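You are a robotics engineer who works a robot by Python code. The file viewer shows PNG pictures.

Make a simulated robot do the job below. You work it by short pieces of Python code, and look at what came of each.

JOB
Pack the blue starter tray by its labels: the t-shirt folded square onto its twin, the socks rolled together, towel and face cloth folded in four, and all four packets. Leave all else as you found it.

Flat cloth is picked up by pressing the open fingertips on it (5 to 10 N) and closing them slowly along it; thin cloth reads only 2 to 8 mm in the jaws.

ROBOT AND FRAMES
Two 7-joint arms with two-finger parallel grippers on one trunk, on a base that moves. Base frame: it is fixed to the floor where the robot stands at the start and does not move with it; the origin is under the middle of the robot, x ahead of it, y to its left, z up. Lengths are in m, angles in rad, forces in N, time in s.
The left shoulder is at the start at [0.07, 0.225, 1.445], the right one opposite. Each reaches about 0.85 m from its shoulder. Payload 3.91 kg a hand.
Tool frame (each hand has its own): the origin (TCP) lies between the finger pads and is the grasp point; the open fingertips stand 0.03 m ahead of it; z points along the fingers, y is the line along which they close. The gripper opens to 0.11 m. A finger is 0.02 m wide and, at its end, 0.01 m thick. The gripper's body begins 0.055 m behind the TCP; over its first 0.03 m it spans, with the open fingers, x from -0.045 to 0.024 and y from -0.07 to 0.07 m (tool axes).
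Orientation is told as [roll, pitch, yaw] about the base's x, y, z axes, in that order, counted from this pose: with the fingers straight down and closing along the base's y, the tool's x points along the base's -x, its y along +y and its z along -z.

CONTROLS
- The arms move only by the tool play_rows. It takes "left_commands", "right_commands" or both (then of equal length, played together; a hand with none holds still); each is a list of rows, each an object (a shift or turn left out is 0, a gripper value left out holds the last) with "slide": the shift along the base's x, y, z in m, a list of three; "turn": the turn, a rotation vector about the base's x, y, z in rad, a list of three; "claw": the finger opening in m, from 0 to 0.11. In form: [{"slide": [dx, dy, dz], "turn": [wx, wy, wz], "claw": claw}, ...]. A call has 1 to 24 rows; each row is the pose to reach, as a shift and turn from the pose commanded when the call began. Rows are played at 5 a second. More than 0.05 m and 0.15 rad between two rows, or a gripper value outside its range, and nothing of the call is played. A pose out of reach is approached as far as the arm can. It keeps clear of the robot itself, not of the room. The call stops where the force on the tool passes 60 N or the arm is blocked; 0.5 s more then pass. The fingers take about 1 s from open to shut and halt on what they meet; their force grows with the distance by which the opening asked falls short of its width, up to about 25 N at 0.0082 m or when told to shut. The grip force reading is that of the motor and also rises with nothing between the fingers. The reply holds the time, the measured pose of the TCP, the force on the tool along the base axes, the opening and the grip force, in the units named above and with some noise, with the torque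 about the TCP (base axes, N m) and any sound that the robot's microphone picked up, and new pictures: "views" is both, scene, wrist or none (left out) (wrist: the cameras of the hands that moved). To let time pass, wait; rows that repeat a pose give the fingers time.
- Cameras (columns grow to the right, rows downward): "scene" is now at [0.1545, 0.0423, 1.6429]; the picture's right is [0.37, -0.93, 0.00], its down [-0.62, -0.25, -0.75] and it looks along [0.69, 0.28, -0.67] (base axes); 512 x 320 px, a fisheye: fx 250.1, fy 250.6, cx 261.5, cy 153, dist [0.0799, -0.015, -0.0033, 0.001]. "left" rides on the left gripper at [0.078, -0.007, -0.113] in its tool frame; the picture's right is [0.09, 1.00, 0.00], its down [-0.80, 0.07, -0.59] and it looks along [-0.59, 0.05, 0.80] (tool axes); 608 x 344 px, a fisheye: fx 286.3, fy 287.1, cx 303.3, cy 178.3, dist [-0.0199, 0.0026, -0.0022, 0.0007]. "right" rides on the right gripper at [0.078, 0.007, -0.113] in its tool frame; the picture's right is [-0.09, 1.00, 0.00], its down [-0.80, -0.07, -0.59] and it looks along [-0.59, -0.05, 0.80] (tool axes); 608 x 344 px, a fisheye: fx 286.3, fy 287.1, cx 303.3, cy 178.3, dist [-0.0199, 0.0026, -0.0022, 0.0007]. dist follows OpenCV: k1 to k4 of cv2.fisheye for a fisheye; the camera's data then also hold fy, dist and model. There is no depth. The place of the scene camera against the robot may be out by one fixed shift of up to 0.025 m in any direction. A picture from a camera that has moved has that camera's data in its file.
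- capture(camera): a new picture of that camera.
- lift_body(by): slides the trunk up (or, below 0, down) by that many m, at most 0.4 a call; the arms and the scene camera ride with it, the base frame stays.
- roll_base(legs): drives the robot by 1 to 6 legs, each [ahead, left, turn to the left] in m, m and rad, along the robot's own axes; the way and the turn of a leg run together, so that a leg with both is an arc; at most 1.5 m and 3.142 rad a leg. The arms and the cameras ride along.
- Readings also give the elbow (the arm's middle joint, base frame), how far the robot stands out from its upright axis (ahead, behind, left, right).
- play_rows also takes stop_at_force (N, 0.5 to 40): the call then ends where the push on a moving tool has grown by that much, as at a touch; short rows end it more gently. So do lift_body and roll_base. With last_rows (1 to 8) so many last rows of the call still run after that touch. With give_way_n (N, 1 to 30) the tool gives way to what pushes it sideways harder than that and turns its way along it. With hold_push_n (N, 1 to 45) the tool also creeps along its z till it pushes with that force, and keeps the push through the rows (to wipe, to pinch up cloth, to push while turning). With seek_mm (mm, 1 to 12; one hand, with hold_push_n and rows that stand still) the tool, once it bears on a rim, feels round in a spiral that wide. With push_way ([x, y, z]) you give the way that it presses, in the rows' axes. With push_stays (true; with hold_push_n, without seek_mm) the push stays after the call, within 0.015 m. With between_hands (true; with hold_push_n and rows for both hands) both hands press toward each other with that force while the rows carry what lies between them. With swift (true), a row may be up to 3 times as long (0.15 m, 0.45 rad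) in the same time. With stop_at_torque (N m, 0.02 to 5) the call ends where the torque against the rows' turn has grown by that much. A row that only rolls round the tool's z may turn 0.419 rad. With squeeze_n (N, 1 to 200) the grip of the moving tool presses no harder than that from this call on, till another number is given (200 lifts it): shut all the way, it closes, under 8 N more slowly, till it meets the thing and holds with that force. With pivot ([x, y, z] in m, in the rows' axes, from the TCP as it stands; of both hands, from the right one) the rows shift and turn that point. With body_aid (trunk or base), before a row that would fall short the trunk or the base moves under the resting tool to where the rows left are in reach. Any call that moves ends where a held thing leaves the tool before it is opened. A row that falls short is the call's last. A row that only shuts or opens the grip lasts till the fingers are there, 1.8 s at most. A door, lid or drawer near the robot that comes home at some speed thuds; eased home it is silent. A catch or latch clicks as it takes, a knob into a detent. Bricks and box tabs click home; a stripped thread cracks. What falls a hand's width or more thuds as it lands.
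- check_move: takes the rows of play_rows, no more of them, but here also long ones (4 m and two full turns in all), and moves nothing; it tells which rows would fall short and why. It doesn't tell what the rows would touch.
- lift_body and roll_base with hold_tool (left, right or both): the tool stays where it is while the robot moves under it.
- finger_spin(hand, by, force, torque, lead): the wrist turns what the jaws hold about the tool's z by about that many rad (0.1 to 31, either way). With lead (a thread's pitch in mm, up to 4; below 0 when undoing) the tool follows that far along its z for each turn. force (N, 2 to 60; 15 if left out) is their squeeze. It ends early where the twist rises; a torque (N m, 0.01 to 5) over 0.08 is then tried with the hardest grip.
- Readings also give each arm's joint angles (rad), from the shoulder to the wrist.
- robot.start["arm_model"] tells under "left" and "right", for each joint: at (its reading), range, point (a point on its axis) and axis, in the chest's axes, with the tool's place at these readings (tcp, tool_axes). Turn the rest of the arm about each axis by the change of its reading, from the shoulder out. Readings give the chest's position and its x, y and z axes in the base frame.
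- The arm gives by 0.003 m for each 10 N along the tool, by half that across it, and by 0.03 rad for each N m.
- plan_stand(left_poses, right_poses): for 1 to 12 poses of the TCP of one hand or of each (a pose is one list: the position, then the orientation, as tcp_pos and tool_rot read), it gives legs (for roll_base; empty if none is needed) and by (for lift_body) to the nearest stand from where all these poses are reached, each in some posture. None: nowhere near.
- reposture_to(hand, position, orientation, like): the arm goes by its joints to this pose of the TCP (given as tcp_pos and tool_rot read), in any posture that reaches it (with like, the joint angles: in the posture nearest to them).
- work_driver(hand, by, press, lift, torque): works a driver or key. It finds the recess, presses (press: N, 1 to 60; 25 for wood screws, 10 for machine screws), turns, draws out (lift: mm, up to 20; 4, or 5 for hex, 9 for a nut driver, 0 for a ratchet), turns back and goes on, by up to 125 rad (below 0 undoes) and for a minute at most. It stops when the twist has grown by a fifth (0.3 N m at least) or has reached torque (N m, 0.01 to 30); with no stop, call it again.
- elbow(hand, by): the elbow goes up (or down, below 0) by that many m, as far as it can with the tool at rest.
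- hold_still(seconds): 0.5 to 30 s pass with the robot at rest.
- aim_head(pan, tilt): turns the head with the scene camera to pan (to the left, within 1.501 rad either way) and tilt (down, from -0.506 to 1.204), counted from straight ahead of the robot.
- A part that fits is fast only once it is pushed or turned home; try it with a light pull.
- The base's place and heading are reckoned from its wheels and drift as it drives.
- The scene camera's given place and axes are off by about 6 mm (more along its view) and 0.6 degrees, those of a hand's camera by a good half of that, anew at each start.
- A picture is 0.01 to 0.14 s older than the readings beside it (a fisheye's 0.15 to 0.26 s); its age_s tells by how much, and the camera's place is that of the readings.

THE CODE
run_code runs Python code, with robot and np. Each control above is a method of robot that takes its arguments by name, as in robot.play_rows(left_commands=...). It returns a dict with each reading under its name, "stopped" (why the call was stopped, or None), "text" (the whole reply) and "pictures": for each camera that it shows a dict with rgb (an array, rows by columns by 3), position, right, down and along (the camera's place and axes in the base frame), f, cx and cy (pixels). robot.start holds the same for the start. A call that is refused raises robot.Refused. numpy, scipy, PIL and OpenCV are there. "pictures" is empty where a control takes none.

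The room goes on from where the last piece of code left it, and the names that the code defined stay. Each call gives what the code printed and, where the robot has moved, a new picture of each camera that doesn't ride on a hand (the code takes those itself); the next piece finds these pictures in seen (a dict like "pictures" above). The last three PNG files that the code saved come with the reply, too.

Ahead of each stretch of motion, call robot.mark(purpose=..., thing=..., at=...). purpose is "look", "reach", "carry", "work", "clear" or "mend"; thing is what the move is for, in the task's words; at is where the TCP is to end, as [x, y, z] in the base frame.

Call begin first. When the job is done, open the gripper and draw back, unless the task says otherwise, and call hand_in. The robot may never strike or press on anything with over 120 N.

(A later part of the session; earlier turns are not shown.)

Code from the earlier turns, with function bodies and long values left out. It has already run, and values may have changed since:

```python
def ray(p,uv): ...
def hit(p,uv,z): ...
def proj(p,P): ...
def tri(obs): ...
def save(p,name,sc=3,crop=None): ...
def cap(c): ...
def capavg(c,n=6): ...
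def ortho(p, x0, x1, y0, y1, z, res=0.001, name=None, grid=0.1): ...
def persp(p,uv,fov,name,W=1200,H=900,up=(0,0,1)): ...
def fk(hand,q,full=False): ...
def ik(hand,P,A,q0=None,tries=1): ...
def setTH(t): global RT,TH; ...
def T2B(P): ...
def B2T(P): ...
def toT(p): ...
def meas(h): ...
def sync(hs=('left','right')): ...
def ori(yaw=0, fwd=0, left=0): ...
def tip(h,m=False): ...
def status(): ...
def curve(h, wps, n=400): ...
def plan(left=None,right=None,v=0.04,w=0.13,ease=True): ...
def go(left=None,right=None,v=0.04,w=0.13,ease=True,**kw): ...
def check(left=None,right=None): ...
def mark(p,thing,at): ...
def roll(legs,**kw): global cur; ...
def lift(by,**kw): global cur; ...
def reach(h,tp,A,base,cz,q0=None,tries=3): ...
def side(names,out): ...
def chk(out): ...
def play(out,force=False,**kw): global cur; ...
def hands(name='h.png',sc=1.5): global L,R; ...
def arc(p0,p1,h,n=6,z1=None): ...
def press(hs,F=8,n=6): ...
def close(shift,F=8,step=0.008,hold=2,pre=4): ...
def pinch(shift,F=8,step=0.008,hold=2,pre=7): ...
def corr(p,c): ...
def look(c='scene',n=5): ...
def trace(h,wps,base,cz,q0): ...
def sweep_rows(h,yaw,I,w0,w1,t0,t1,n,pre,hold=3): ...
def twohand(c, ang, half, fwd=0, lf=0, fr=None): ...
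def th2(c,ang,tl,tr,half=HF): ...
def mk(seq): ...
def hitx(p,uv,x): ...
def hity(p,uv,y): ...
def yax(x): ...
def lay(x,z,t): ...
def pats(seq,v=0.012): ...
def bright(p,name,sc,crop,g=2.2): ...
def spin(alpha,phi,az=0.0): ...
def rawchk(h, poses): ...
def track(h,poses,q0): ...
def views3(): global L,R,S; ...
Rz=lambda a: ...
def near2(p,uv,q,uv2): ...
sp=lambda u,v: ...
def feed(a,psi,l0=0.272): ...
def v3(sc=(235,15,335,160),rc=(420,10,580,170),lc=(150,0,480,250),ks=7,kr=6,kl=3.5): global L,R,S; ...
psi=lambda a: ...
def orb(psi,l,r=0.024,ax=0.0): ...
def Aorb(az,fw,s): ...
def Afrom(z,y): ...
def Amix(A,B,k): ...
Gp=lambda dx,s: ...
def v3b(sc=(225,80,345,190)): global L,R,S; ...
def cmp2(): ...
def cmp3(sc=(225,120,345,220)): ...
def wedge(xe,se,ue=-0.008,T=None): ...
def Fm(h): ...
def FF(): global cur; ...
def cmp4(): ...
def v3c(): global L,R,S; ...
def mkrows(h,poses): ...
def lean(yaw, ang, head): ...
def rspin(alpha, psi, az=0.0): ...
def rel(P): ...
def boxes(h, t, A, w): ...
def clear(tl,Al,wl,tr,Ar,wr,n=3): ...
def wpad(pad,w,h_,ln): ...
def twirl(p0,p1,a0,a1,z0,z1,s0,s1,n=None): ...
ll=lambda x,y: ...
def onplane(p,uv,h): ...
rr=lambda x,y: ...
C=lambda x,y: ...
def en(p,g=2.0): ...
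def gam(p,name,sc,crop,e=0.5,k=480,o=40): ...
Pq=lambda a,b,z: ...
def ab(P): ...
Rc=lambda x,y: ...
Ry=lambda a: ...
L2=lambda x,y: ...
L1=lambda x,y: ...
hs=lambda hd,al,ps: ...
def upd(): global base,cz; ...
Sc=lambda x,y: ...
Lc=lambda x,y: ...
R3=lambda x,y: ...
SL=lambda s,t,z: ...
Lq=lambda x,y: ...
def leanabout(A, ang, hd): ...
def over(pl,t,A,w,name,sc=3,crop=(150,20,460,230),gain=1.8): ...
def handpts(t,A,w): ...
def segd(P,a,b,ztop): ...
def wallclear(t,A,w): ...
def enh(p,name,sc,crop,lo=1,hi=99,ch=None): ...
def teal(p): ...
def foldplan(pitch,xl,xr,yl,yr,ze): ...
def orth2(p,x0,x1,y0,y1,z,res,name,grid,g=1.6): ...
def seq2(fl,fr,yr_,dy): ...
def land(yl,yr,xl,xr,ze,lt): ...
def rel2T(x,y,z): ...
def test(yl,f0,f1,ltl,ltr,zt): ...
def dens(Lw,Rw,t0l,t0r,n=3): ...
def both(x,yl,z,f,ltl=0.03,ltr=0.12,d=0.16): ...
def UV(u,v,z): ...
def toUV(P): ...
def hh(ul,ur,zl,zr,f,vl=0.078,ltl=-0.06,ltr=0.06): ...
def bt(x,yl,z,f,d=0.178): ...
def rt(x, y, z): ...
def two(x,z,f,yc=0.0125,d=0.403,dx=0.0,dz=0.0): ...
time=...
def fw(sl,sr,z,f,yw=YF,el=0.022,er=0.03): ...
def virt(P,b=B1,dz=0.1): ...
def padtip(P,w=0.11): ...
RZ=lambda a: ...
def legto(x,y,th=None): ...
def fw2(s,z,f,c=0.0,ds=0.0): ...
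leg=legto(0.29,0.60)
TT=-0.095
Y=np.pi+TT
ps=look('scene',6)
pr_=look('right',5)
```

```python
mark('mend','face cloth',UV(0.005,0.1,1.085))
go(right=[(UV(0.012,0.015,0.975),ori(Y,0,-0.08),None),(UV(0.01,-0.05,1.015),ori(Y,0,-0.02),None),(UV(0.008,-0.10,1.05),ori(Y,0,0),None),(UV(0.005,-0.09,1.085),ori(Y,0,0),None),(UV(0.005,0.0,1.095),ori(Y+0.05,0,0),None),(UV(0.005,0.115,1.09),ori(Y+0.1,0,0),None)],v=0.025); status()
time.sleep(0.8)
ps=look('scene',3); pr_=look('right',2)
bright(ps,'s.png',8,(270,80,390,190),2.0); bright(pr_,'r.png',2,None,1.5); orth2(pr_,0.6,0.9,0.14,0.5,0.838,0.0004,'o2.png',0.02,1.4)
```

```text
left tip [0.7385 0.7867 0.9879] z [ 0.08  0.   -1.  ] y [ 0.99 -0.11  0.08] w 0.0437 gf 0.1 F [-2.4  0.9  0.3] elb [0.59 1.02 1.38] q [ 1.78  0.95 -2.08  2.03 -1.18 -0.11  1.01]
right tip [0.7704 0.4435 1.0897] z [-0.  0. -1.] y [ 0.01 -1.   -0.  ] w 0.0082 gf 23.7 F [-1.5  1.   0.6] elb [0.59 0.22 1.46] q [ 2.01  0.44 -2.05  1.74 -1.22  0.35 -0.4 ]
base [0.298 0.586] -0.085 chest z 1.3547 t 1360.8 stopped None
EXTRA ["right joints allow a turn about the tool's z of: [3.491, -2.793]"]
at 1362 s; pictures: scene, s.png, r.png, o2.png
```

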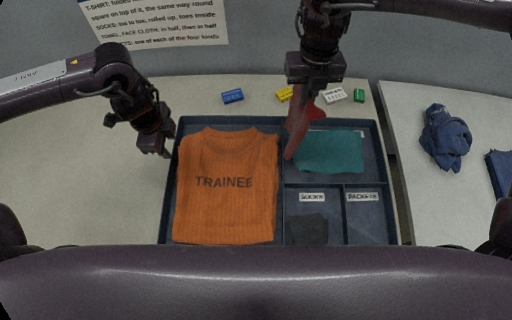

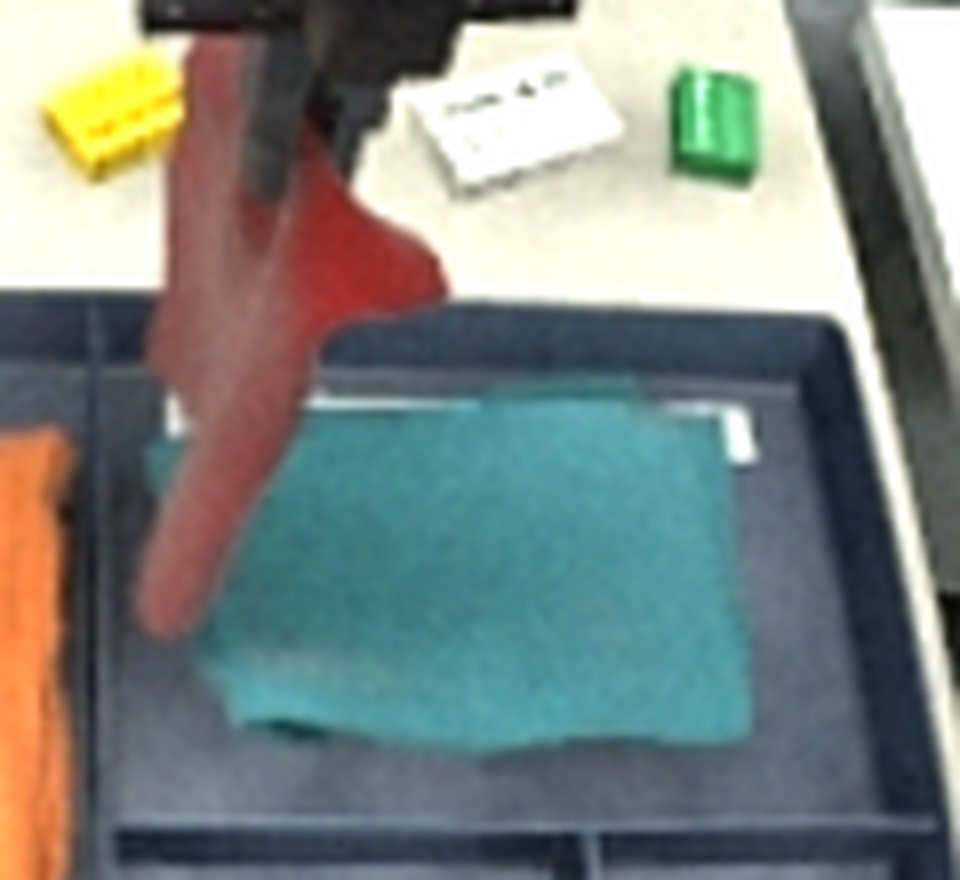

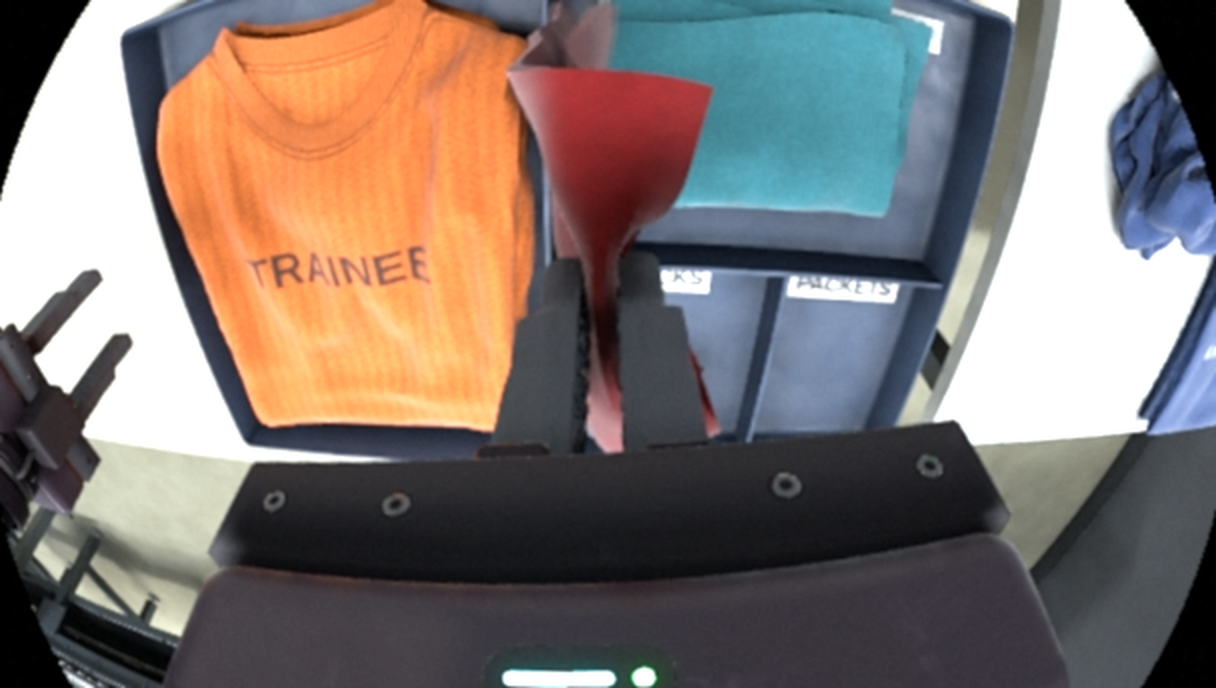

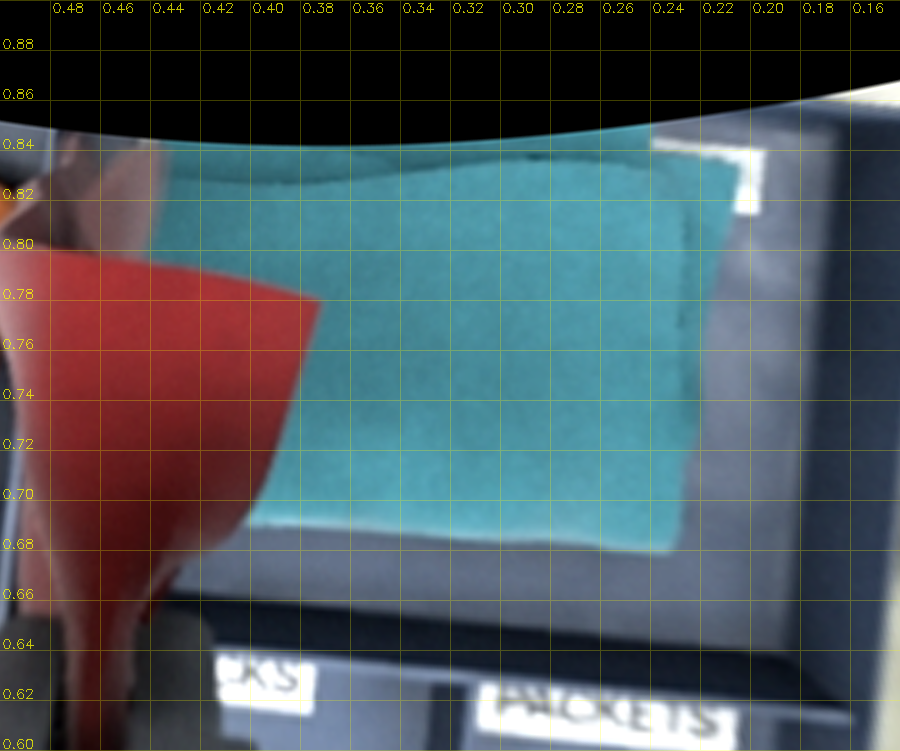

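```python
print(near2(ps,(290,159),pr_,(281,128)), hit(ps,(290,159),0.88))
mark('carry','face cloth',UV(0.008,-0.1,0.93))
go(right=[(UV(0.008,0.115,1.058),ori(Y+0.1,0,0),None),(UV(0.008,0.07,1.043),ori(Y+0.07,0,0.03),None),(UV(0.006,0.02,1.01),ori(Y+0.03,0,0.08),None),(UV(0.005,-0.03,0.972),ori(Y,0,0.12),None),(UV(0.005,-0.07,0.945),ori(Y,0,0.15),None),(UV(0.005,-0.095,0.933),ori(Y,0,0.15),None)],v=0.02); status()
time.sleep(0.3)
ps=look('scene',3); pr_=look('right',2)
orth2(ps,0.6,0.9,0.14,0.5,0.845,0.0004,'o.png',0.02,1.8); bright(pr_,'r.png',2,None,1.5); orth2(pr_,0.6,0.9,0.14,0.5,0.845,0.0004,'o2.png',0.02,1.4)
```

```text
(array([0.702, 0.478, 0.931]), np.float64(0.0045)) [[0.7259 0.4714 0.88  ]]
left tip [0.7386 0.786  0.988 ] z [ 0.08  0.   -1.  ] y [ 0.99 -0.11  0.08] w 0.0437 gf 0.1 F [-2.2 -0.4  0.1] elb [0.59 1.02 1.38] q [ 1.78  0.95 -2.08  2.03 -1.18 -0.11  1.01]
right tip [0.7505 0.2346 0.9323] z [-0.    0.16 -0.99] y [-0.09 -0.98 -0.15] w 0.0078 gf 24.0 F [-2.1 -1.  -0.9] elb [0.51 0.1  1.36] q [ 1.67  0.98 -2.15  1.57 -1.    0.19 -0.96]
base [0.298 0.586] -0.085 chest z 1.3541 t 1366.5 stopped None
EXTRA ["right joints allow a turn about the tool's z of: [4.189, -2.094]"]
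at 1367 s; pictures: scene, o.png, r.png, o2.png
```

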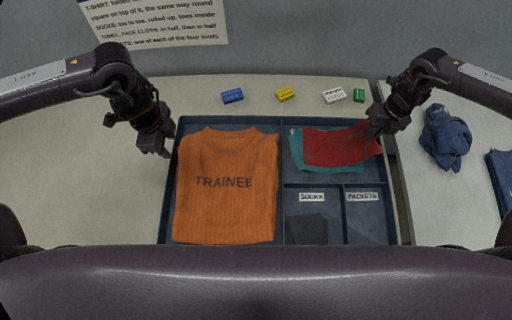

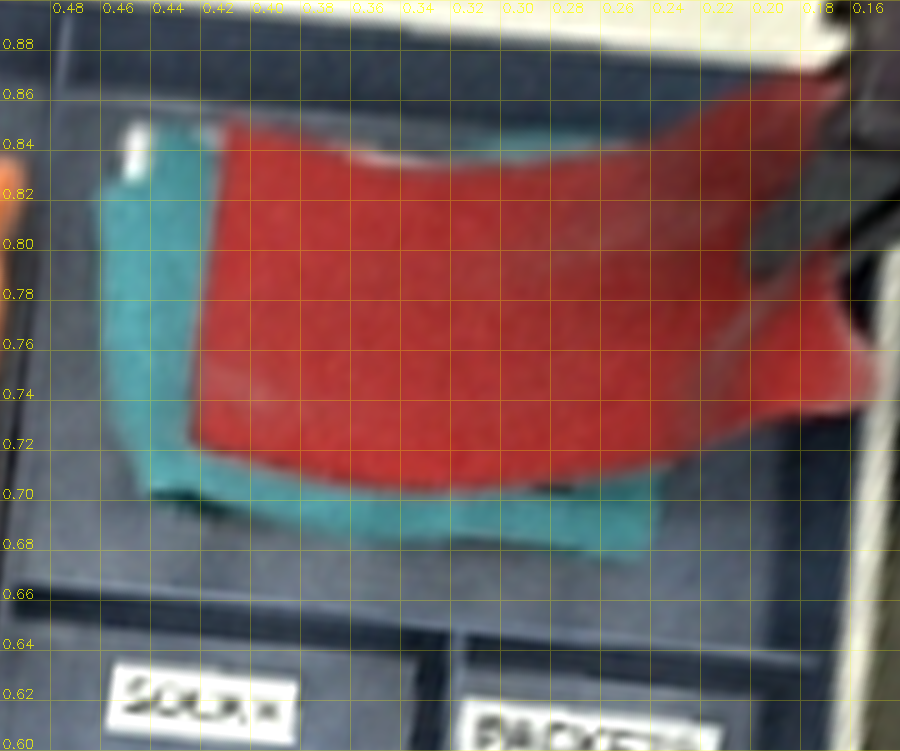

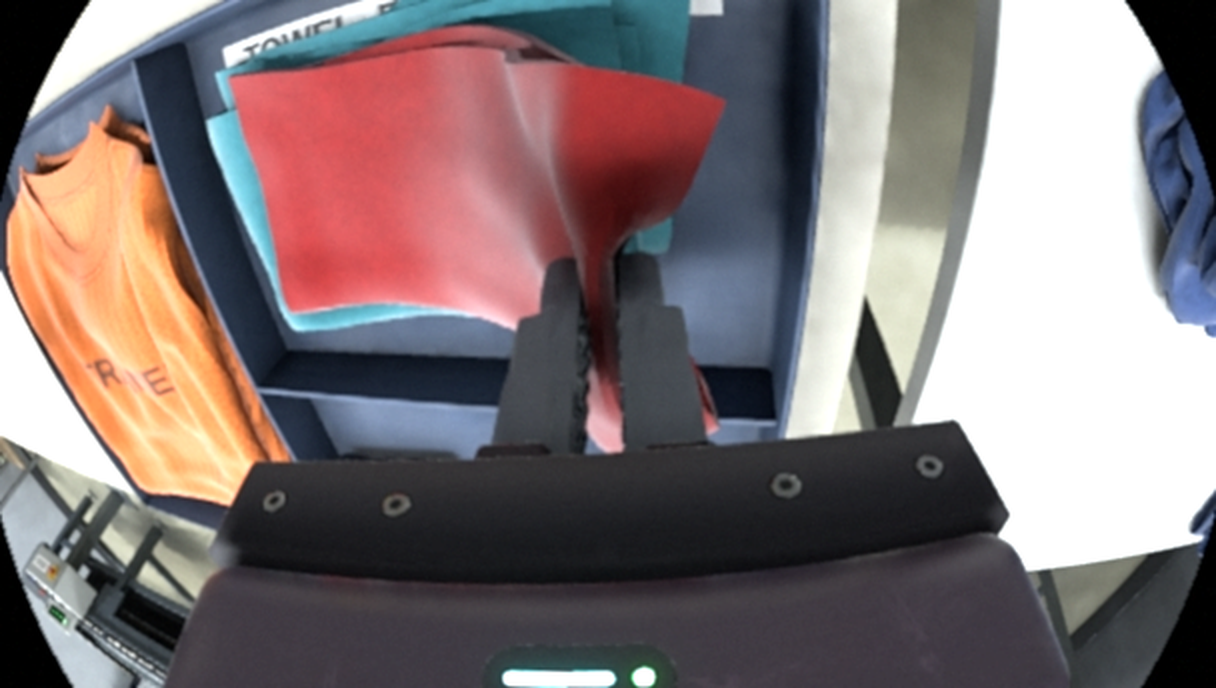

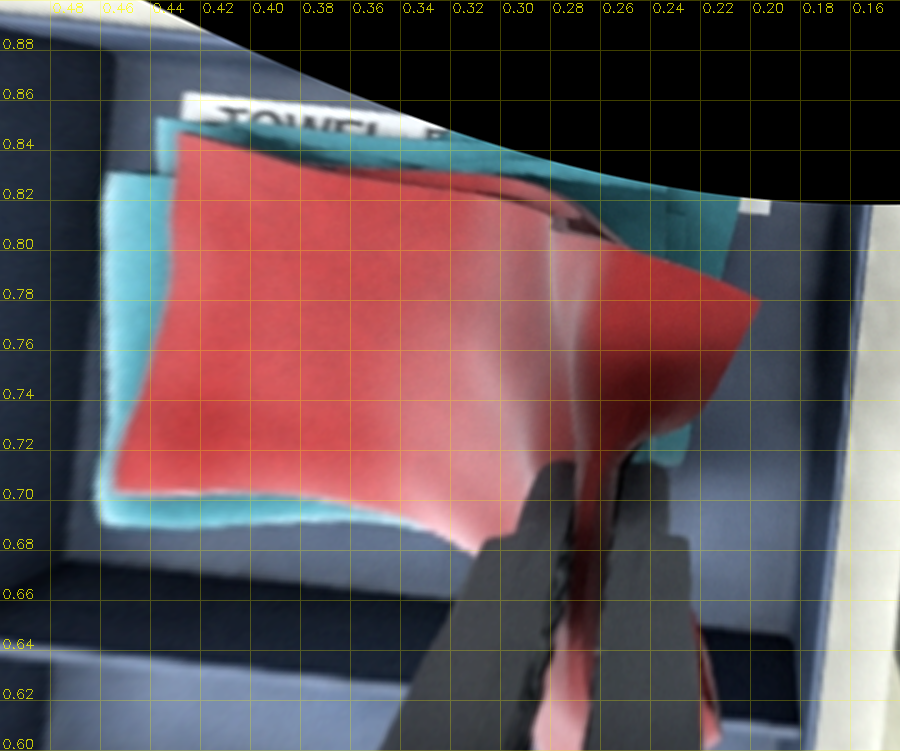

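```python
mark('work','face cloth',UV(0.014,0.003,0.878))
go(right=[(UV(0.004,-0.125,0.927),ori(Y,0,0.15),None),(UV(0.007,-0.09,0.931),ori(Y,0,0.05),None),(UV(0.01,-0.05,0.921),ori(Y,0,-0.12),None),(UV(0.012,-0.018,0.902),ori(Y,0,-0.3),None),(UV(0.013,-0.002,0.88),ori(Y,0,-0.4),None)],v=0.018,w=0.1); status()
time.sleep(0.3)
ps=look('scene',4); pr_=look('right',3)
orth2(ps,0.6,0.9,0.14,0.5,0.85,0.0004,'o.png',0.02,1.8); bright(pr_,'r.png',3,(120,0,500,230),1.6); orth2(pr_,0.6,0.9,0.14,0.5,0.85,0.0004,'o2.png',0.02,1.5)
```

```text
left tip [0.7386 0.7871 0.9878] z [ 0.08  0.   -1.  ] y [ 0.99 -0.11  0.08] w 0.0437 gf 0.1 F [-0.1  2.3 -0.9] elb [0.59 1.02 1.38] q [ 1.78  0.96 -2.08  2.03 -1.18 -0.11  1.01]
right tip [0.7668 0.3265 0.8796] z [-0.   -0.39 -0.92] y [-0.09 -0.92  0.38] w 0.0078 gf 23.8 F [-1.5 -0.4  0.6] elb [0.63 0.25 1.32] q [ 1.49  0.33 -2.16  1.37 -1.28 -0.17 -0.46]
base [0.298 0.586] -0.085 chest z 1.3541 t 1370.0 stopped None
EXTRA ["right joints allow a turn about the tool's z of: [3.491, -2.618]"]
at 1370 s; pictures: scene, o.png, r.png, o2.png
```

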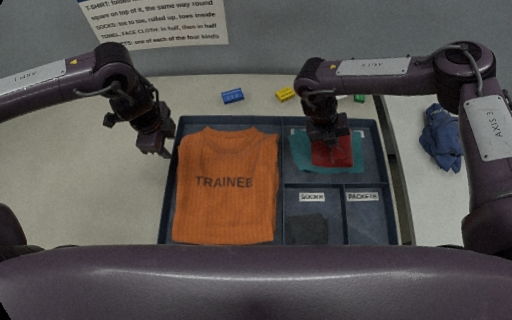

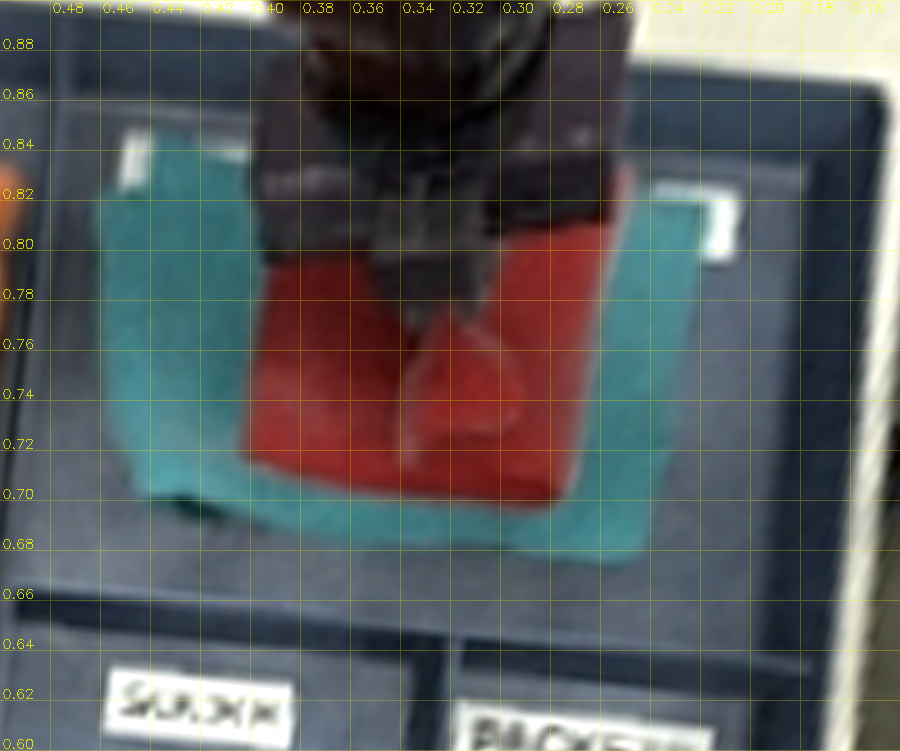

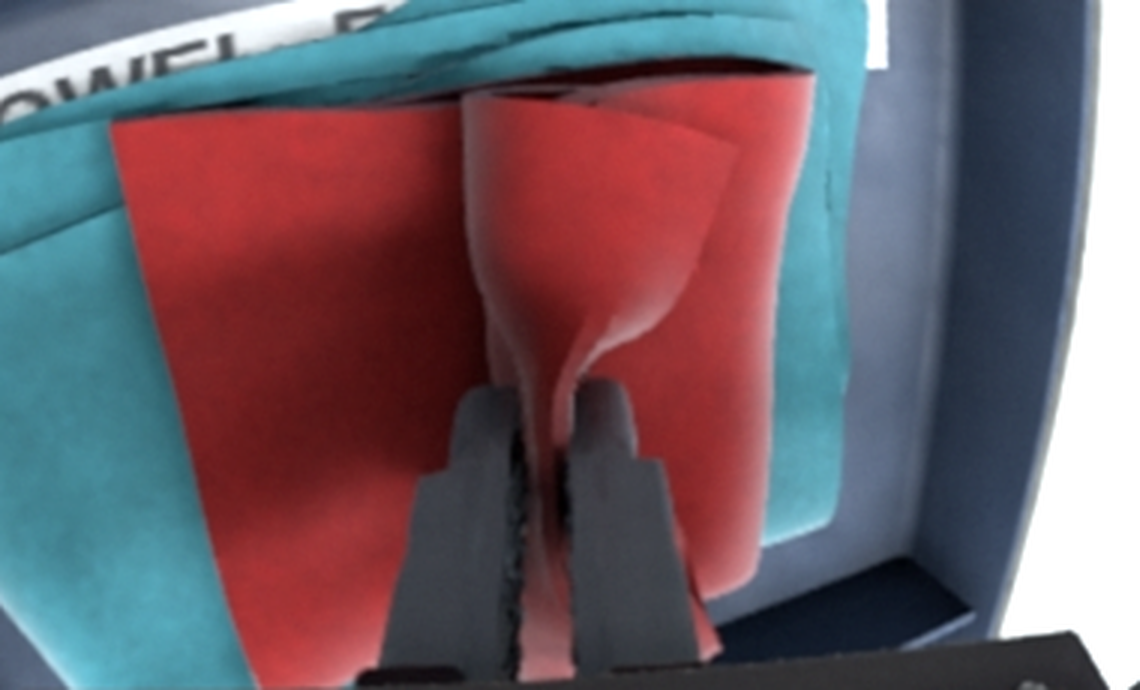

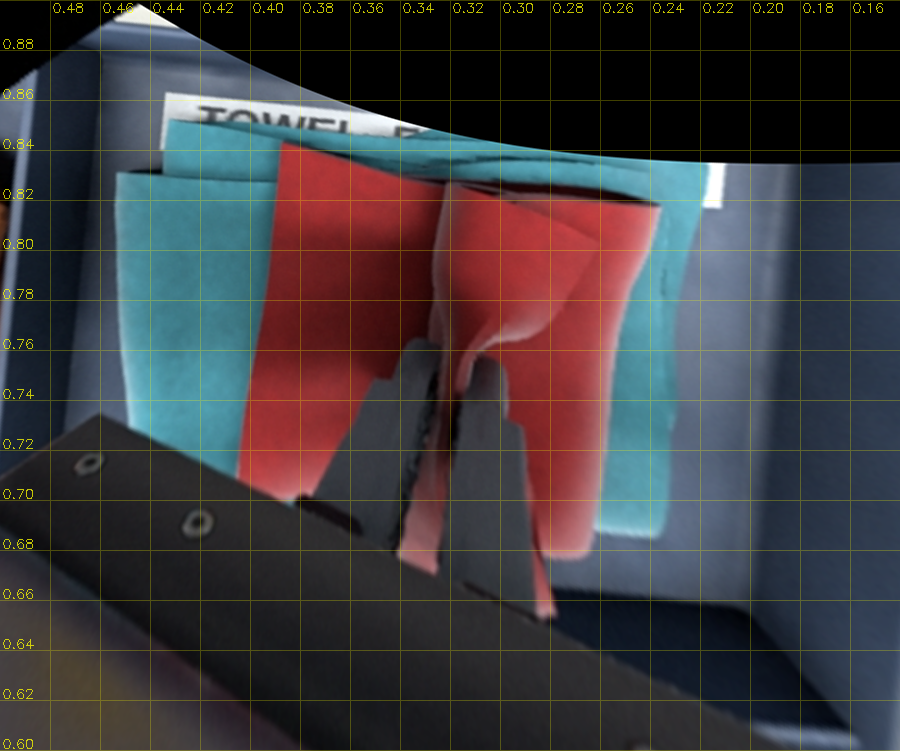

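```python
A3=ori(Y,0,-0.42)
go(right=[(UV(0.014,0.013,0.872),A3,None),(UV(0.014,0.003,0.878),A3,0.036)],v=0.012)
mark('clear','face cloth',UV(0.0,0.0,0.98))
go(right=[(UV(0.014,0.03,0.881),A3,None),(UV(0.014,0.06,0.893),A3,None),(UV(0.014,0.07,0.935),ori(Y,0,-0.25),None),(UV(0.05,0.05,0.98),ori(Y,0.05,-0.05),0.06)],v=0.02); status()
ps=look('scene',4); pr_=look('right',3)
orth2(ps,0.6,0.9,0.14,0.5,0.855,0.0004,'o.png',0.02,1.8); bright(pr_,'r.png',3,(150,0,480,230),1.6); orth2(pr_,0.6,0.9,0.14,0.5,0.855,0.0004,'o2.png',0.02,1.5)
```

```text
left tip [0.7386 0.7869 0.9878] z [ 0.08  0.   -1.  ] y [ 0.99 -0.11  0.08] w 0.0437 gf 0.0 F [-0.7  1.7  1.3] elb [0.59 1.02 1.38] q [ 1.79  0.96 -2.08  2.03 -1.18 -0.11  1.01]
right tip [0.8084 0.3745 0.9793] z [ 0.05 -0.04 -1.  ] y [-0.09 -1.    0.04] w 0.0601 gf 0.1 F [-2.6  0.1  0.3] elb [0.6  0.2  1.38] q [ 1.72  0.52 -2.05  1.54 -1.18  0.07 -0.55]
base [0.298 0.586] -0.085 chest z 1.3527 t 1374.5 stopped None
EXTRA ["right joints allow a turn about the tool's z of: [3.665, -2.618]"]
at 1375 s; pictures: scene, o.png, r.png, o2.png
```

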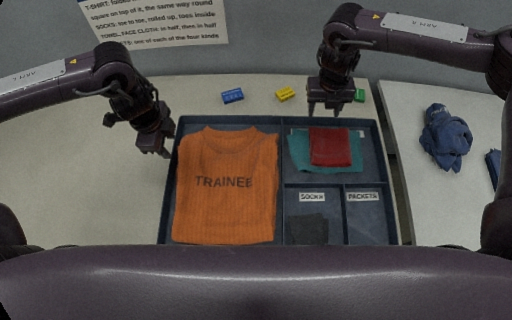

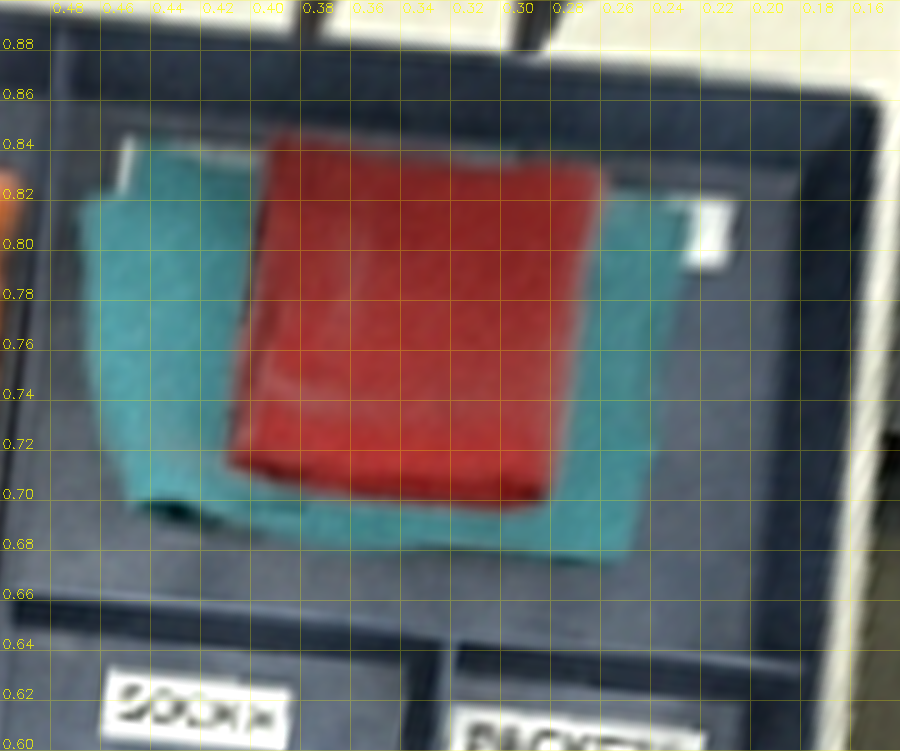

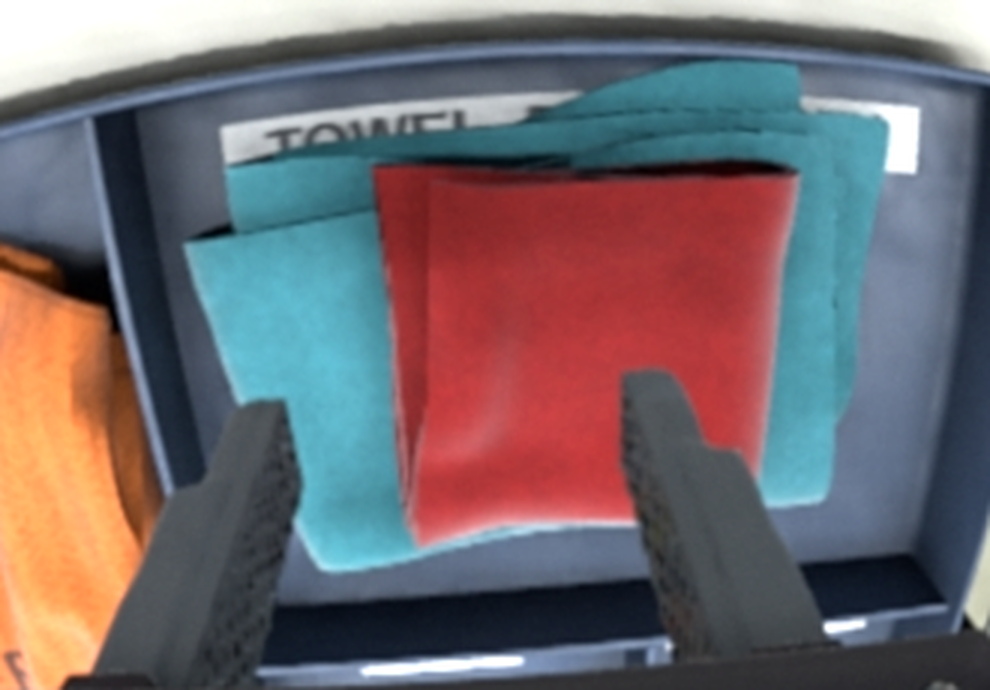

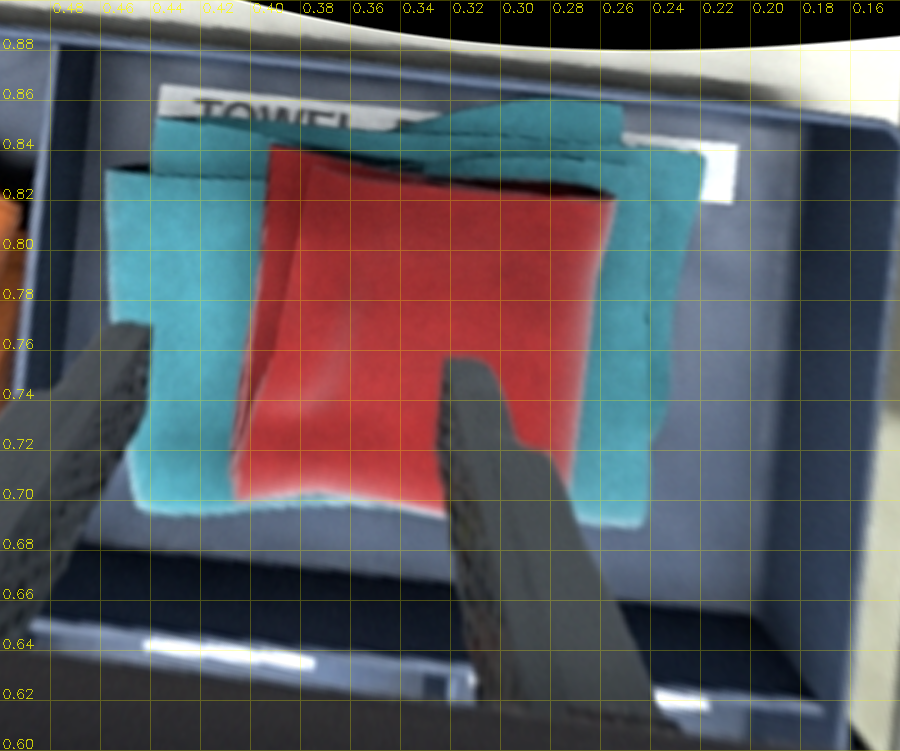

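```python
ps=look('scene',8); pl_=look('left',4); pr_=look('right',2)
orth2(ps,0.86,1.14,0.08,0.78,0.84,0.0006,'o.png',0.02,1.4)
bright(ps,'s.png',8,(210,70,380,125),1.4); bright(pl_,'l.png',2,None,1.2)
print([np.round(hit(pr_,uv,0.8195)[0],3) for uv in [(300,212)]])
```

```text
[array([0.624, 0.406, 0.82 ])]
at 1375 s; pictures: o.png, s.png, l.png
```

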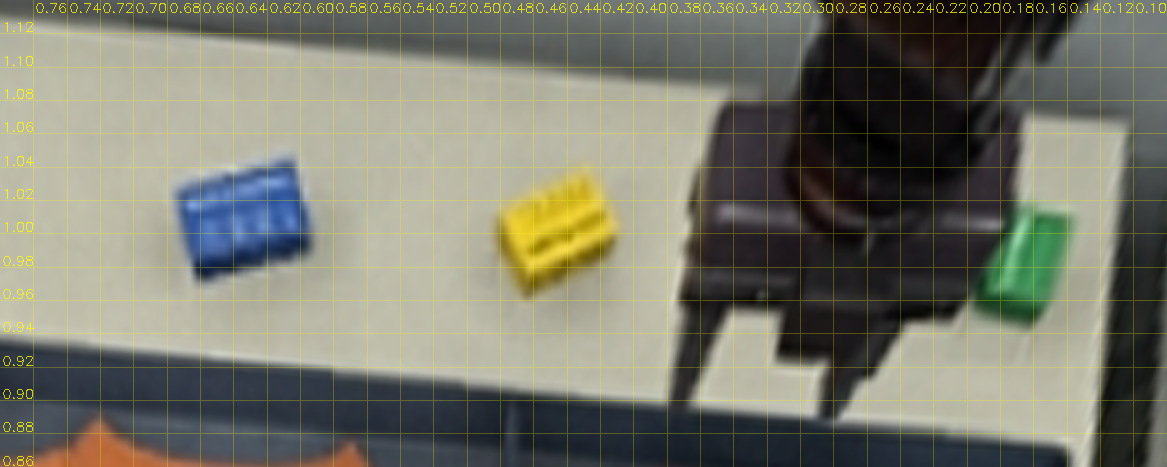

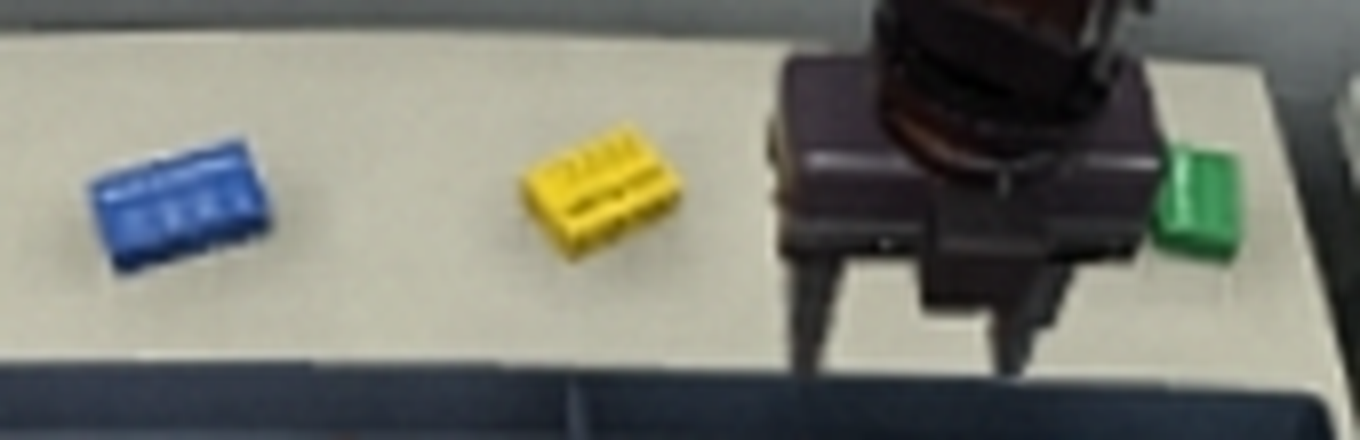

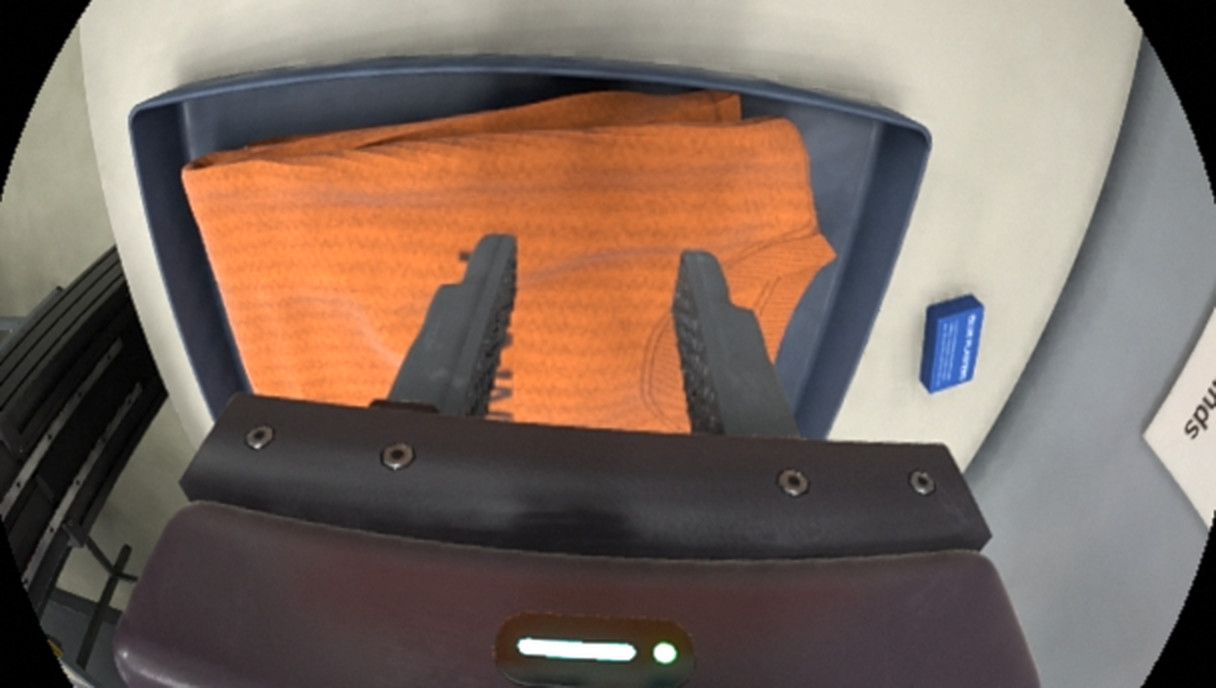

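```python
upd()
print('edge',[np.round(hit(pl_,uv,0.8195)[0],3) for uv in [(40,25),(52,110),(80,190),(97,220)]])
def gor(ang,f): # closing axis at angle ang from y', fingers leaning outward about that axis
    return RZ(ang)@ori(np.pi,f,0)
PK={'white':((0.99,0.26),0.42),'yellow':((1.005,0.446),0.49),'blue':((1.012,0.634),0.23),'green':((0.985,0.162),-0.34)}
def okk(P,A,o):
    P=np.array(P)-o
    pl=plan(right=[(P+[0,0,0.08]-0.02*A[:,2],A,None),(P,A,None)]); return 'every row' in chk(pl)
for o in ([0,0,0],[0.03,0,0],[0.03,0,-0.06],[0.03,0,-0.1]):
    o=np.array(o); res={}
    for k,(c,a) in PK.items():
        res[k]=next((f for f in (0.1,0.2,0.3,0.4,0.5,0.6,0.7,0.8) if okk((*c,0.826),gor(a,f),o)),None)
    for x in (0.48,0.54,0.6):
        res[x]=next((f for f in (0.6,0.5,0.4,0.3,0.2,0.1,0,-0.1,-0.2) if okk((x,0.265,0.832),gor(TT,f),o)),None)
    print(o,res)
```

```text
edge [array([0.412, 0.91 , 0.82 ]), array([0.392, 0.785, 0.82 ]), array([0.38 , 0.641, 0.82 ]), array([0.382, 0.573, 0.82 ])]
[0 0 0] {'white': 0.5, 'yellow': 0.5, 'blue': None, 'green': 0.5, 0.48: 0.1, 0.54: 0.5, 0.6: 0.6}
[0.03 0.   0.  ] {'white': 0.3, 'yellow': 0.4, 'blue': 0.8, 'green': 0.3, 0.48: -0.1, 0.54: 0.3, 0.6: 0.6}
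[ 0.03  0.   -0.06] {'white': 0.2, 'yellow': 0.2, 'blue': 0.6, 'green': 0.2, 0.48: -0.2, 0.54: 0, 0.6: 0.2}
[ 0.03  0.   -0.1 ] {'white': 0.1, 'yellow': 0.2, 'blue': 0.5, 'green': 0.2, 0.48: None, 0.54: -0.2, 0.6: 0.1}
at 1375 s; pictures: scene
```

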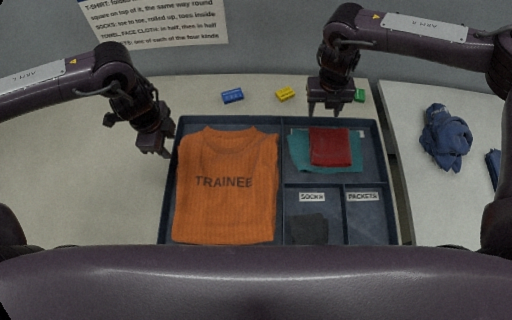

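```python
for o in ([0.03,0.08,0],[0.035,0.11,0],[0.035,0.10,-0.03]):
    o=np.array(o); res={}
    for k,(c,a) in PK.items():
        res[k]=next((f for f in (0.2,0.25,0.3,0.35,0.4,0.45,0.5,0.6,0.7) if okk((*c,0.826),gor(a,f),o)),None)
    for x in (0.48,0.52,0.56,0.6):
        res[x]=next((f for f in (0.6,0.5,0.4,0.3,0.2,0.1,0,-0.1) if okk((x,0.265,0.832),gor(TT,f),o)),None)
    print(o,res)
```

```text
[0.03 0.08 0.  ] {'white': 0.4, 'yellow': 0.3, 'blue': 0.5, 'green': 0.45, 0.48: 0.5, 0.52: 0.6, 0.56: 0.6, 0.6: 0.6}
[0.035 0.11  0.   ] {'white': 0.5, 'yellow': 0.3, 'blue': 0.4, 'green': 0.6, 0.48: 0.6, 0.52: 0.6, 0.56: 0.6, 0.6: 0.6}
[ 0.035  0.1   -0.03 ] {'white': 0.3, 'yellow': 0.2, 'blue': 0.35, 'green': 0.4, 0.48: 0.5, 0.52: 0.6, 0.56: 0.6, 0.6: 0.6}
at 1375 s; pictures: scene
```

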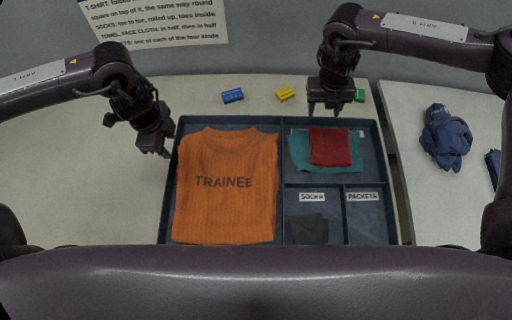

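```python
mark('reach','packet (hair nets)',(0.99,0.26,0.83))
roll([legto(0.332,0.686)]); lift(-0.03); upd(); status()
ps=look('scene',6); orth2(ps,0.86,1.14,0.08,0.78,0.84,0.0006,'o.png',0.02,1.3); orth2(ps,0.4,0.7,0.12,0.54,0.826,0.0005,'o2.png',0.02,2.2)
pr_=look('right',3); bright(pr_,'r.png',2,None,1.2)
```

```text
left tip [0.7718 0.8857 0.9583] z [ 0.08  0.   -1.  ] y [ 0.99 -0.11  0.08] w 0.0437 gf 0.0 F [-1.2  2.6  0.1] elb [0.62 1.12 1.35] q [ 1.8   0.96 -2.09  2.04 -1.18 -0.11  1.01]
right tip [0.8423 0.4744 0.9497] z [ 0.05 -0.04 -1.  ] y [-0.09 -1.    0.04] w 0.0601 gf 0.1 F [-1.4 -0.6  0.9] elb [0.63 0.3  1.35] q [ 1.72  0.52 -2.05  1.54 -1.18  0.07 -0.55]
base [0.329 0.688] -0.081 chest z 1.3219 t 1377.4 stopped None
at 1377 s; pictures: scene, o.png, o2.png, r.png
```

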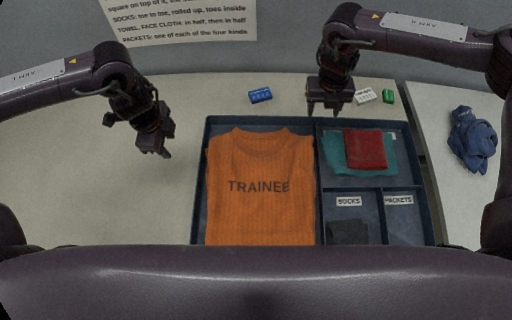

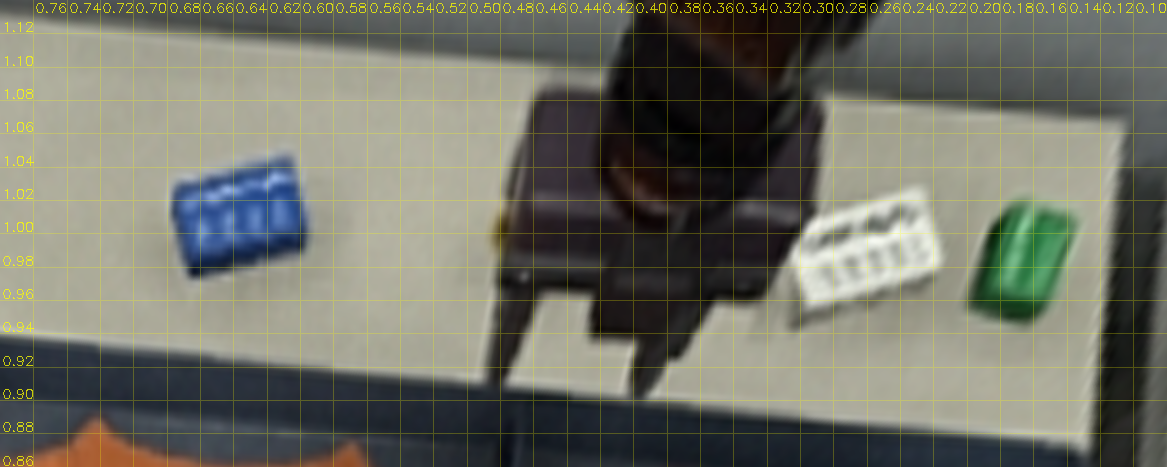

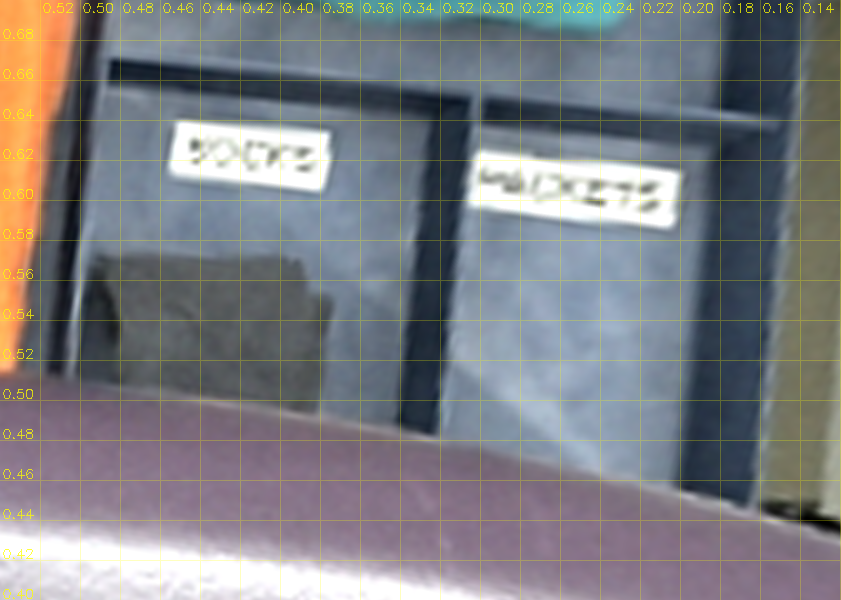

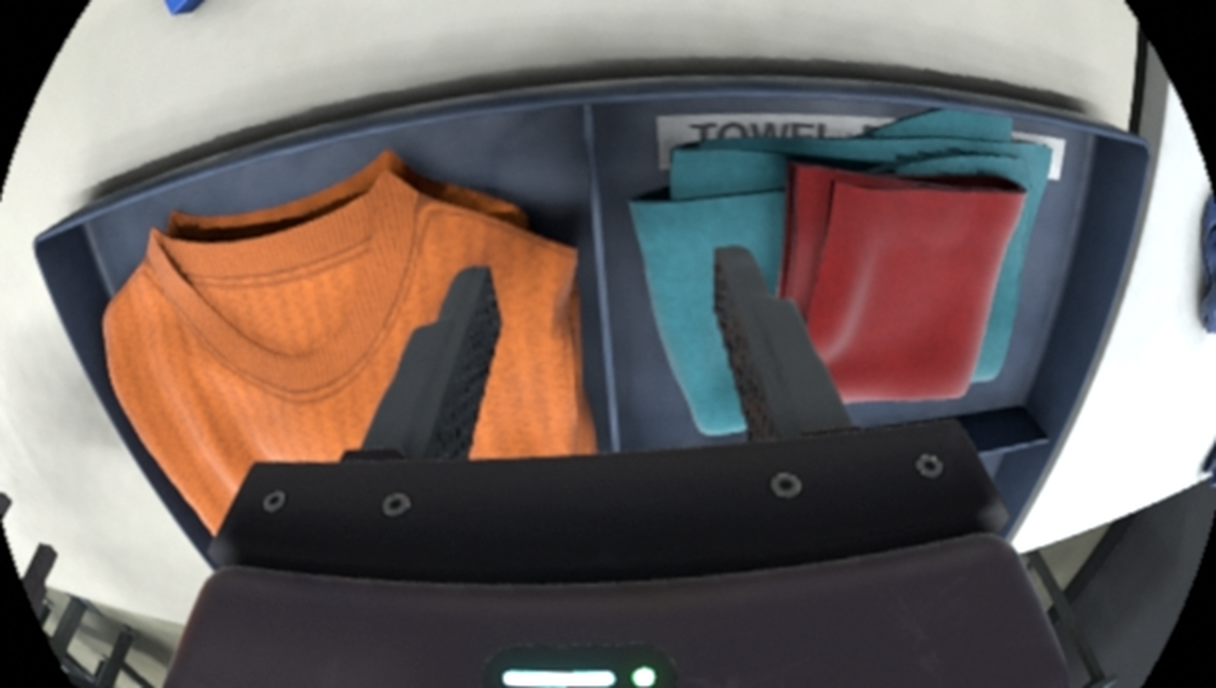

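```python
AW=gor(0.3,0.35); tW=np.array([0.994,0.26,0.826])
go(right=[((0.92,0.34,0.935),gor(0.12,0.22),0.09),(tW+[-0.012,0,0.055],AW,0.104)],v=0.04); status()
pr_=look('right',4); over(pr_,tW,AW,0.104,'r.png',3,(120,0,500,230),1.0); orth2(pr_,0.92,1.08,0.1,0.34,0.838,0.00025,'o.png',0.01,1.0)
```

```text
left tip [0.7721 0.8851 0.9577] z [ 0.08  0.   -1.  ] y [ 0.99 -0.11  0.08] w 0.0437 gf 0.0 F [-1.5  2.  -0.1] elb [0.62 1.12 1.35] q [ 1.79  0.96 -2.09  2.04 -1.18 -0.11  1.01]
right tip [0.9827 0.2602 0.8799] z [ 0.33  0.1  -0.94] y [ 0.3  -0.95 -0.  ] w 0.1049 gf 0.0 F [-2.6 -1.9  1. ] elb [0.62 0.28 1.29] q [ 1.48  0.6  -2.2   0.77 -0.61  0.4  -1.48]
base [0.329 0.688] -0.081 chest z 1.322 t 1380.7 stopped None
EXTRA ["right joints allow a turn about the tool's z of: [6.283, -1.745]"]
at 1381 s; pictures: scene, r.png, o.png
```

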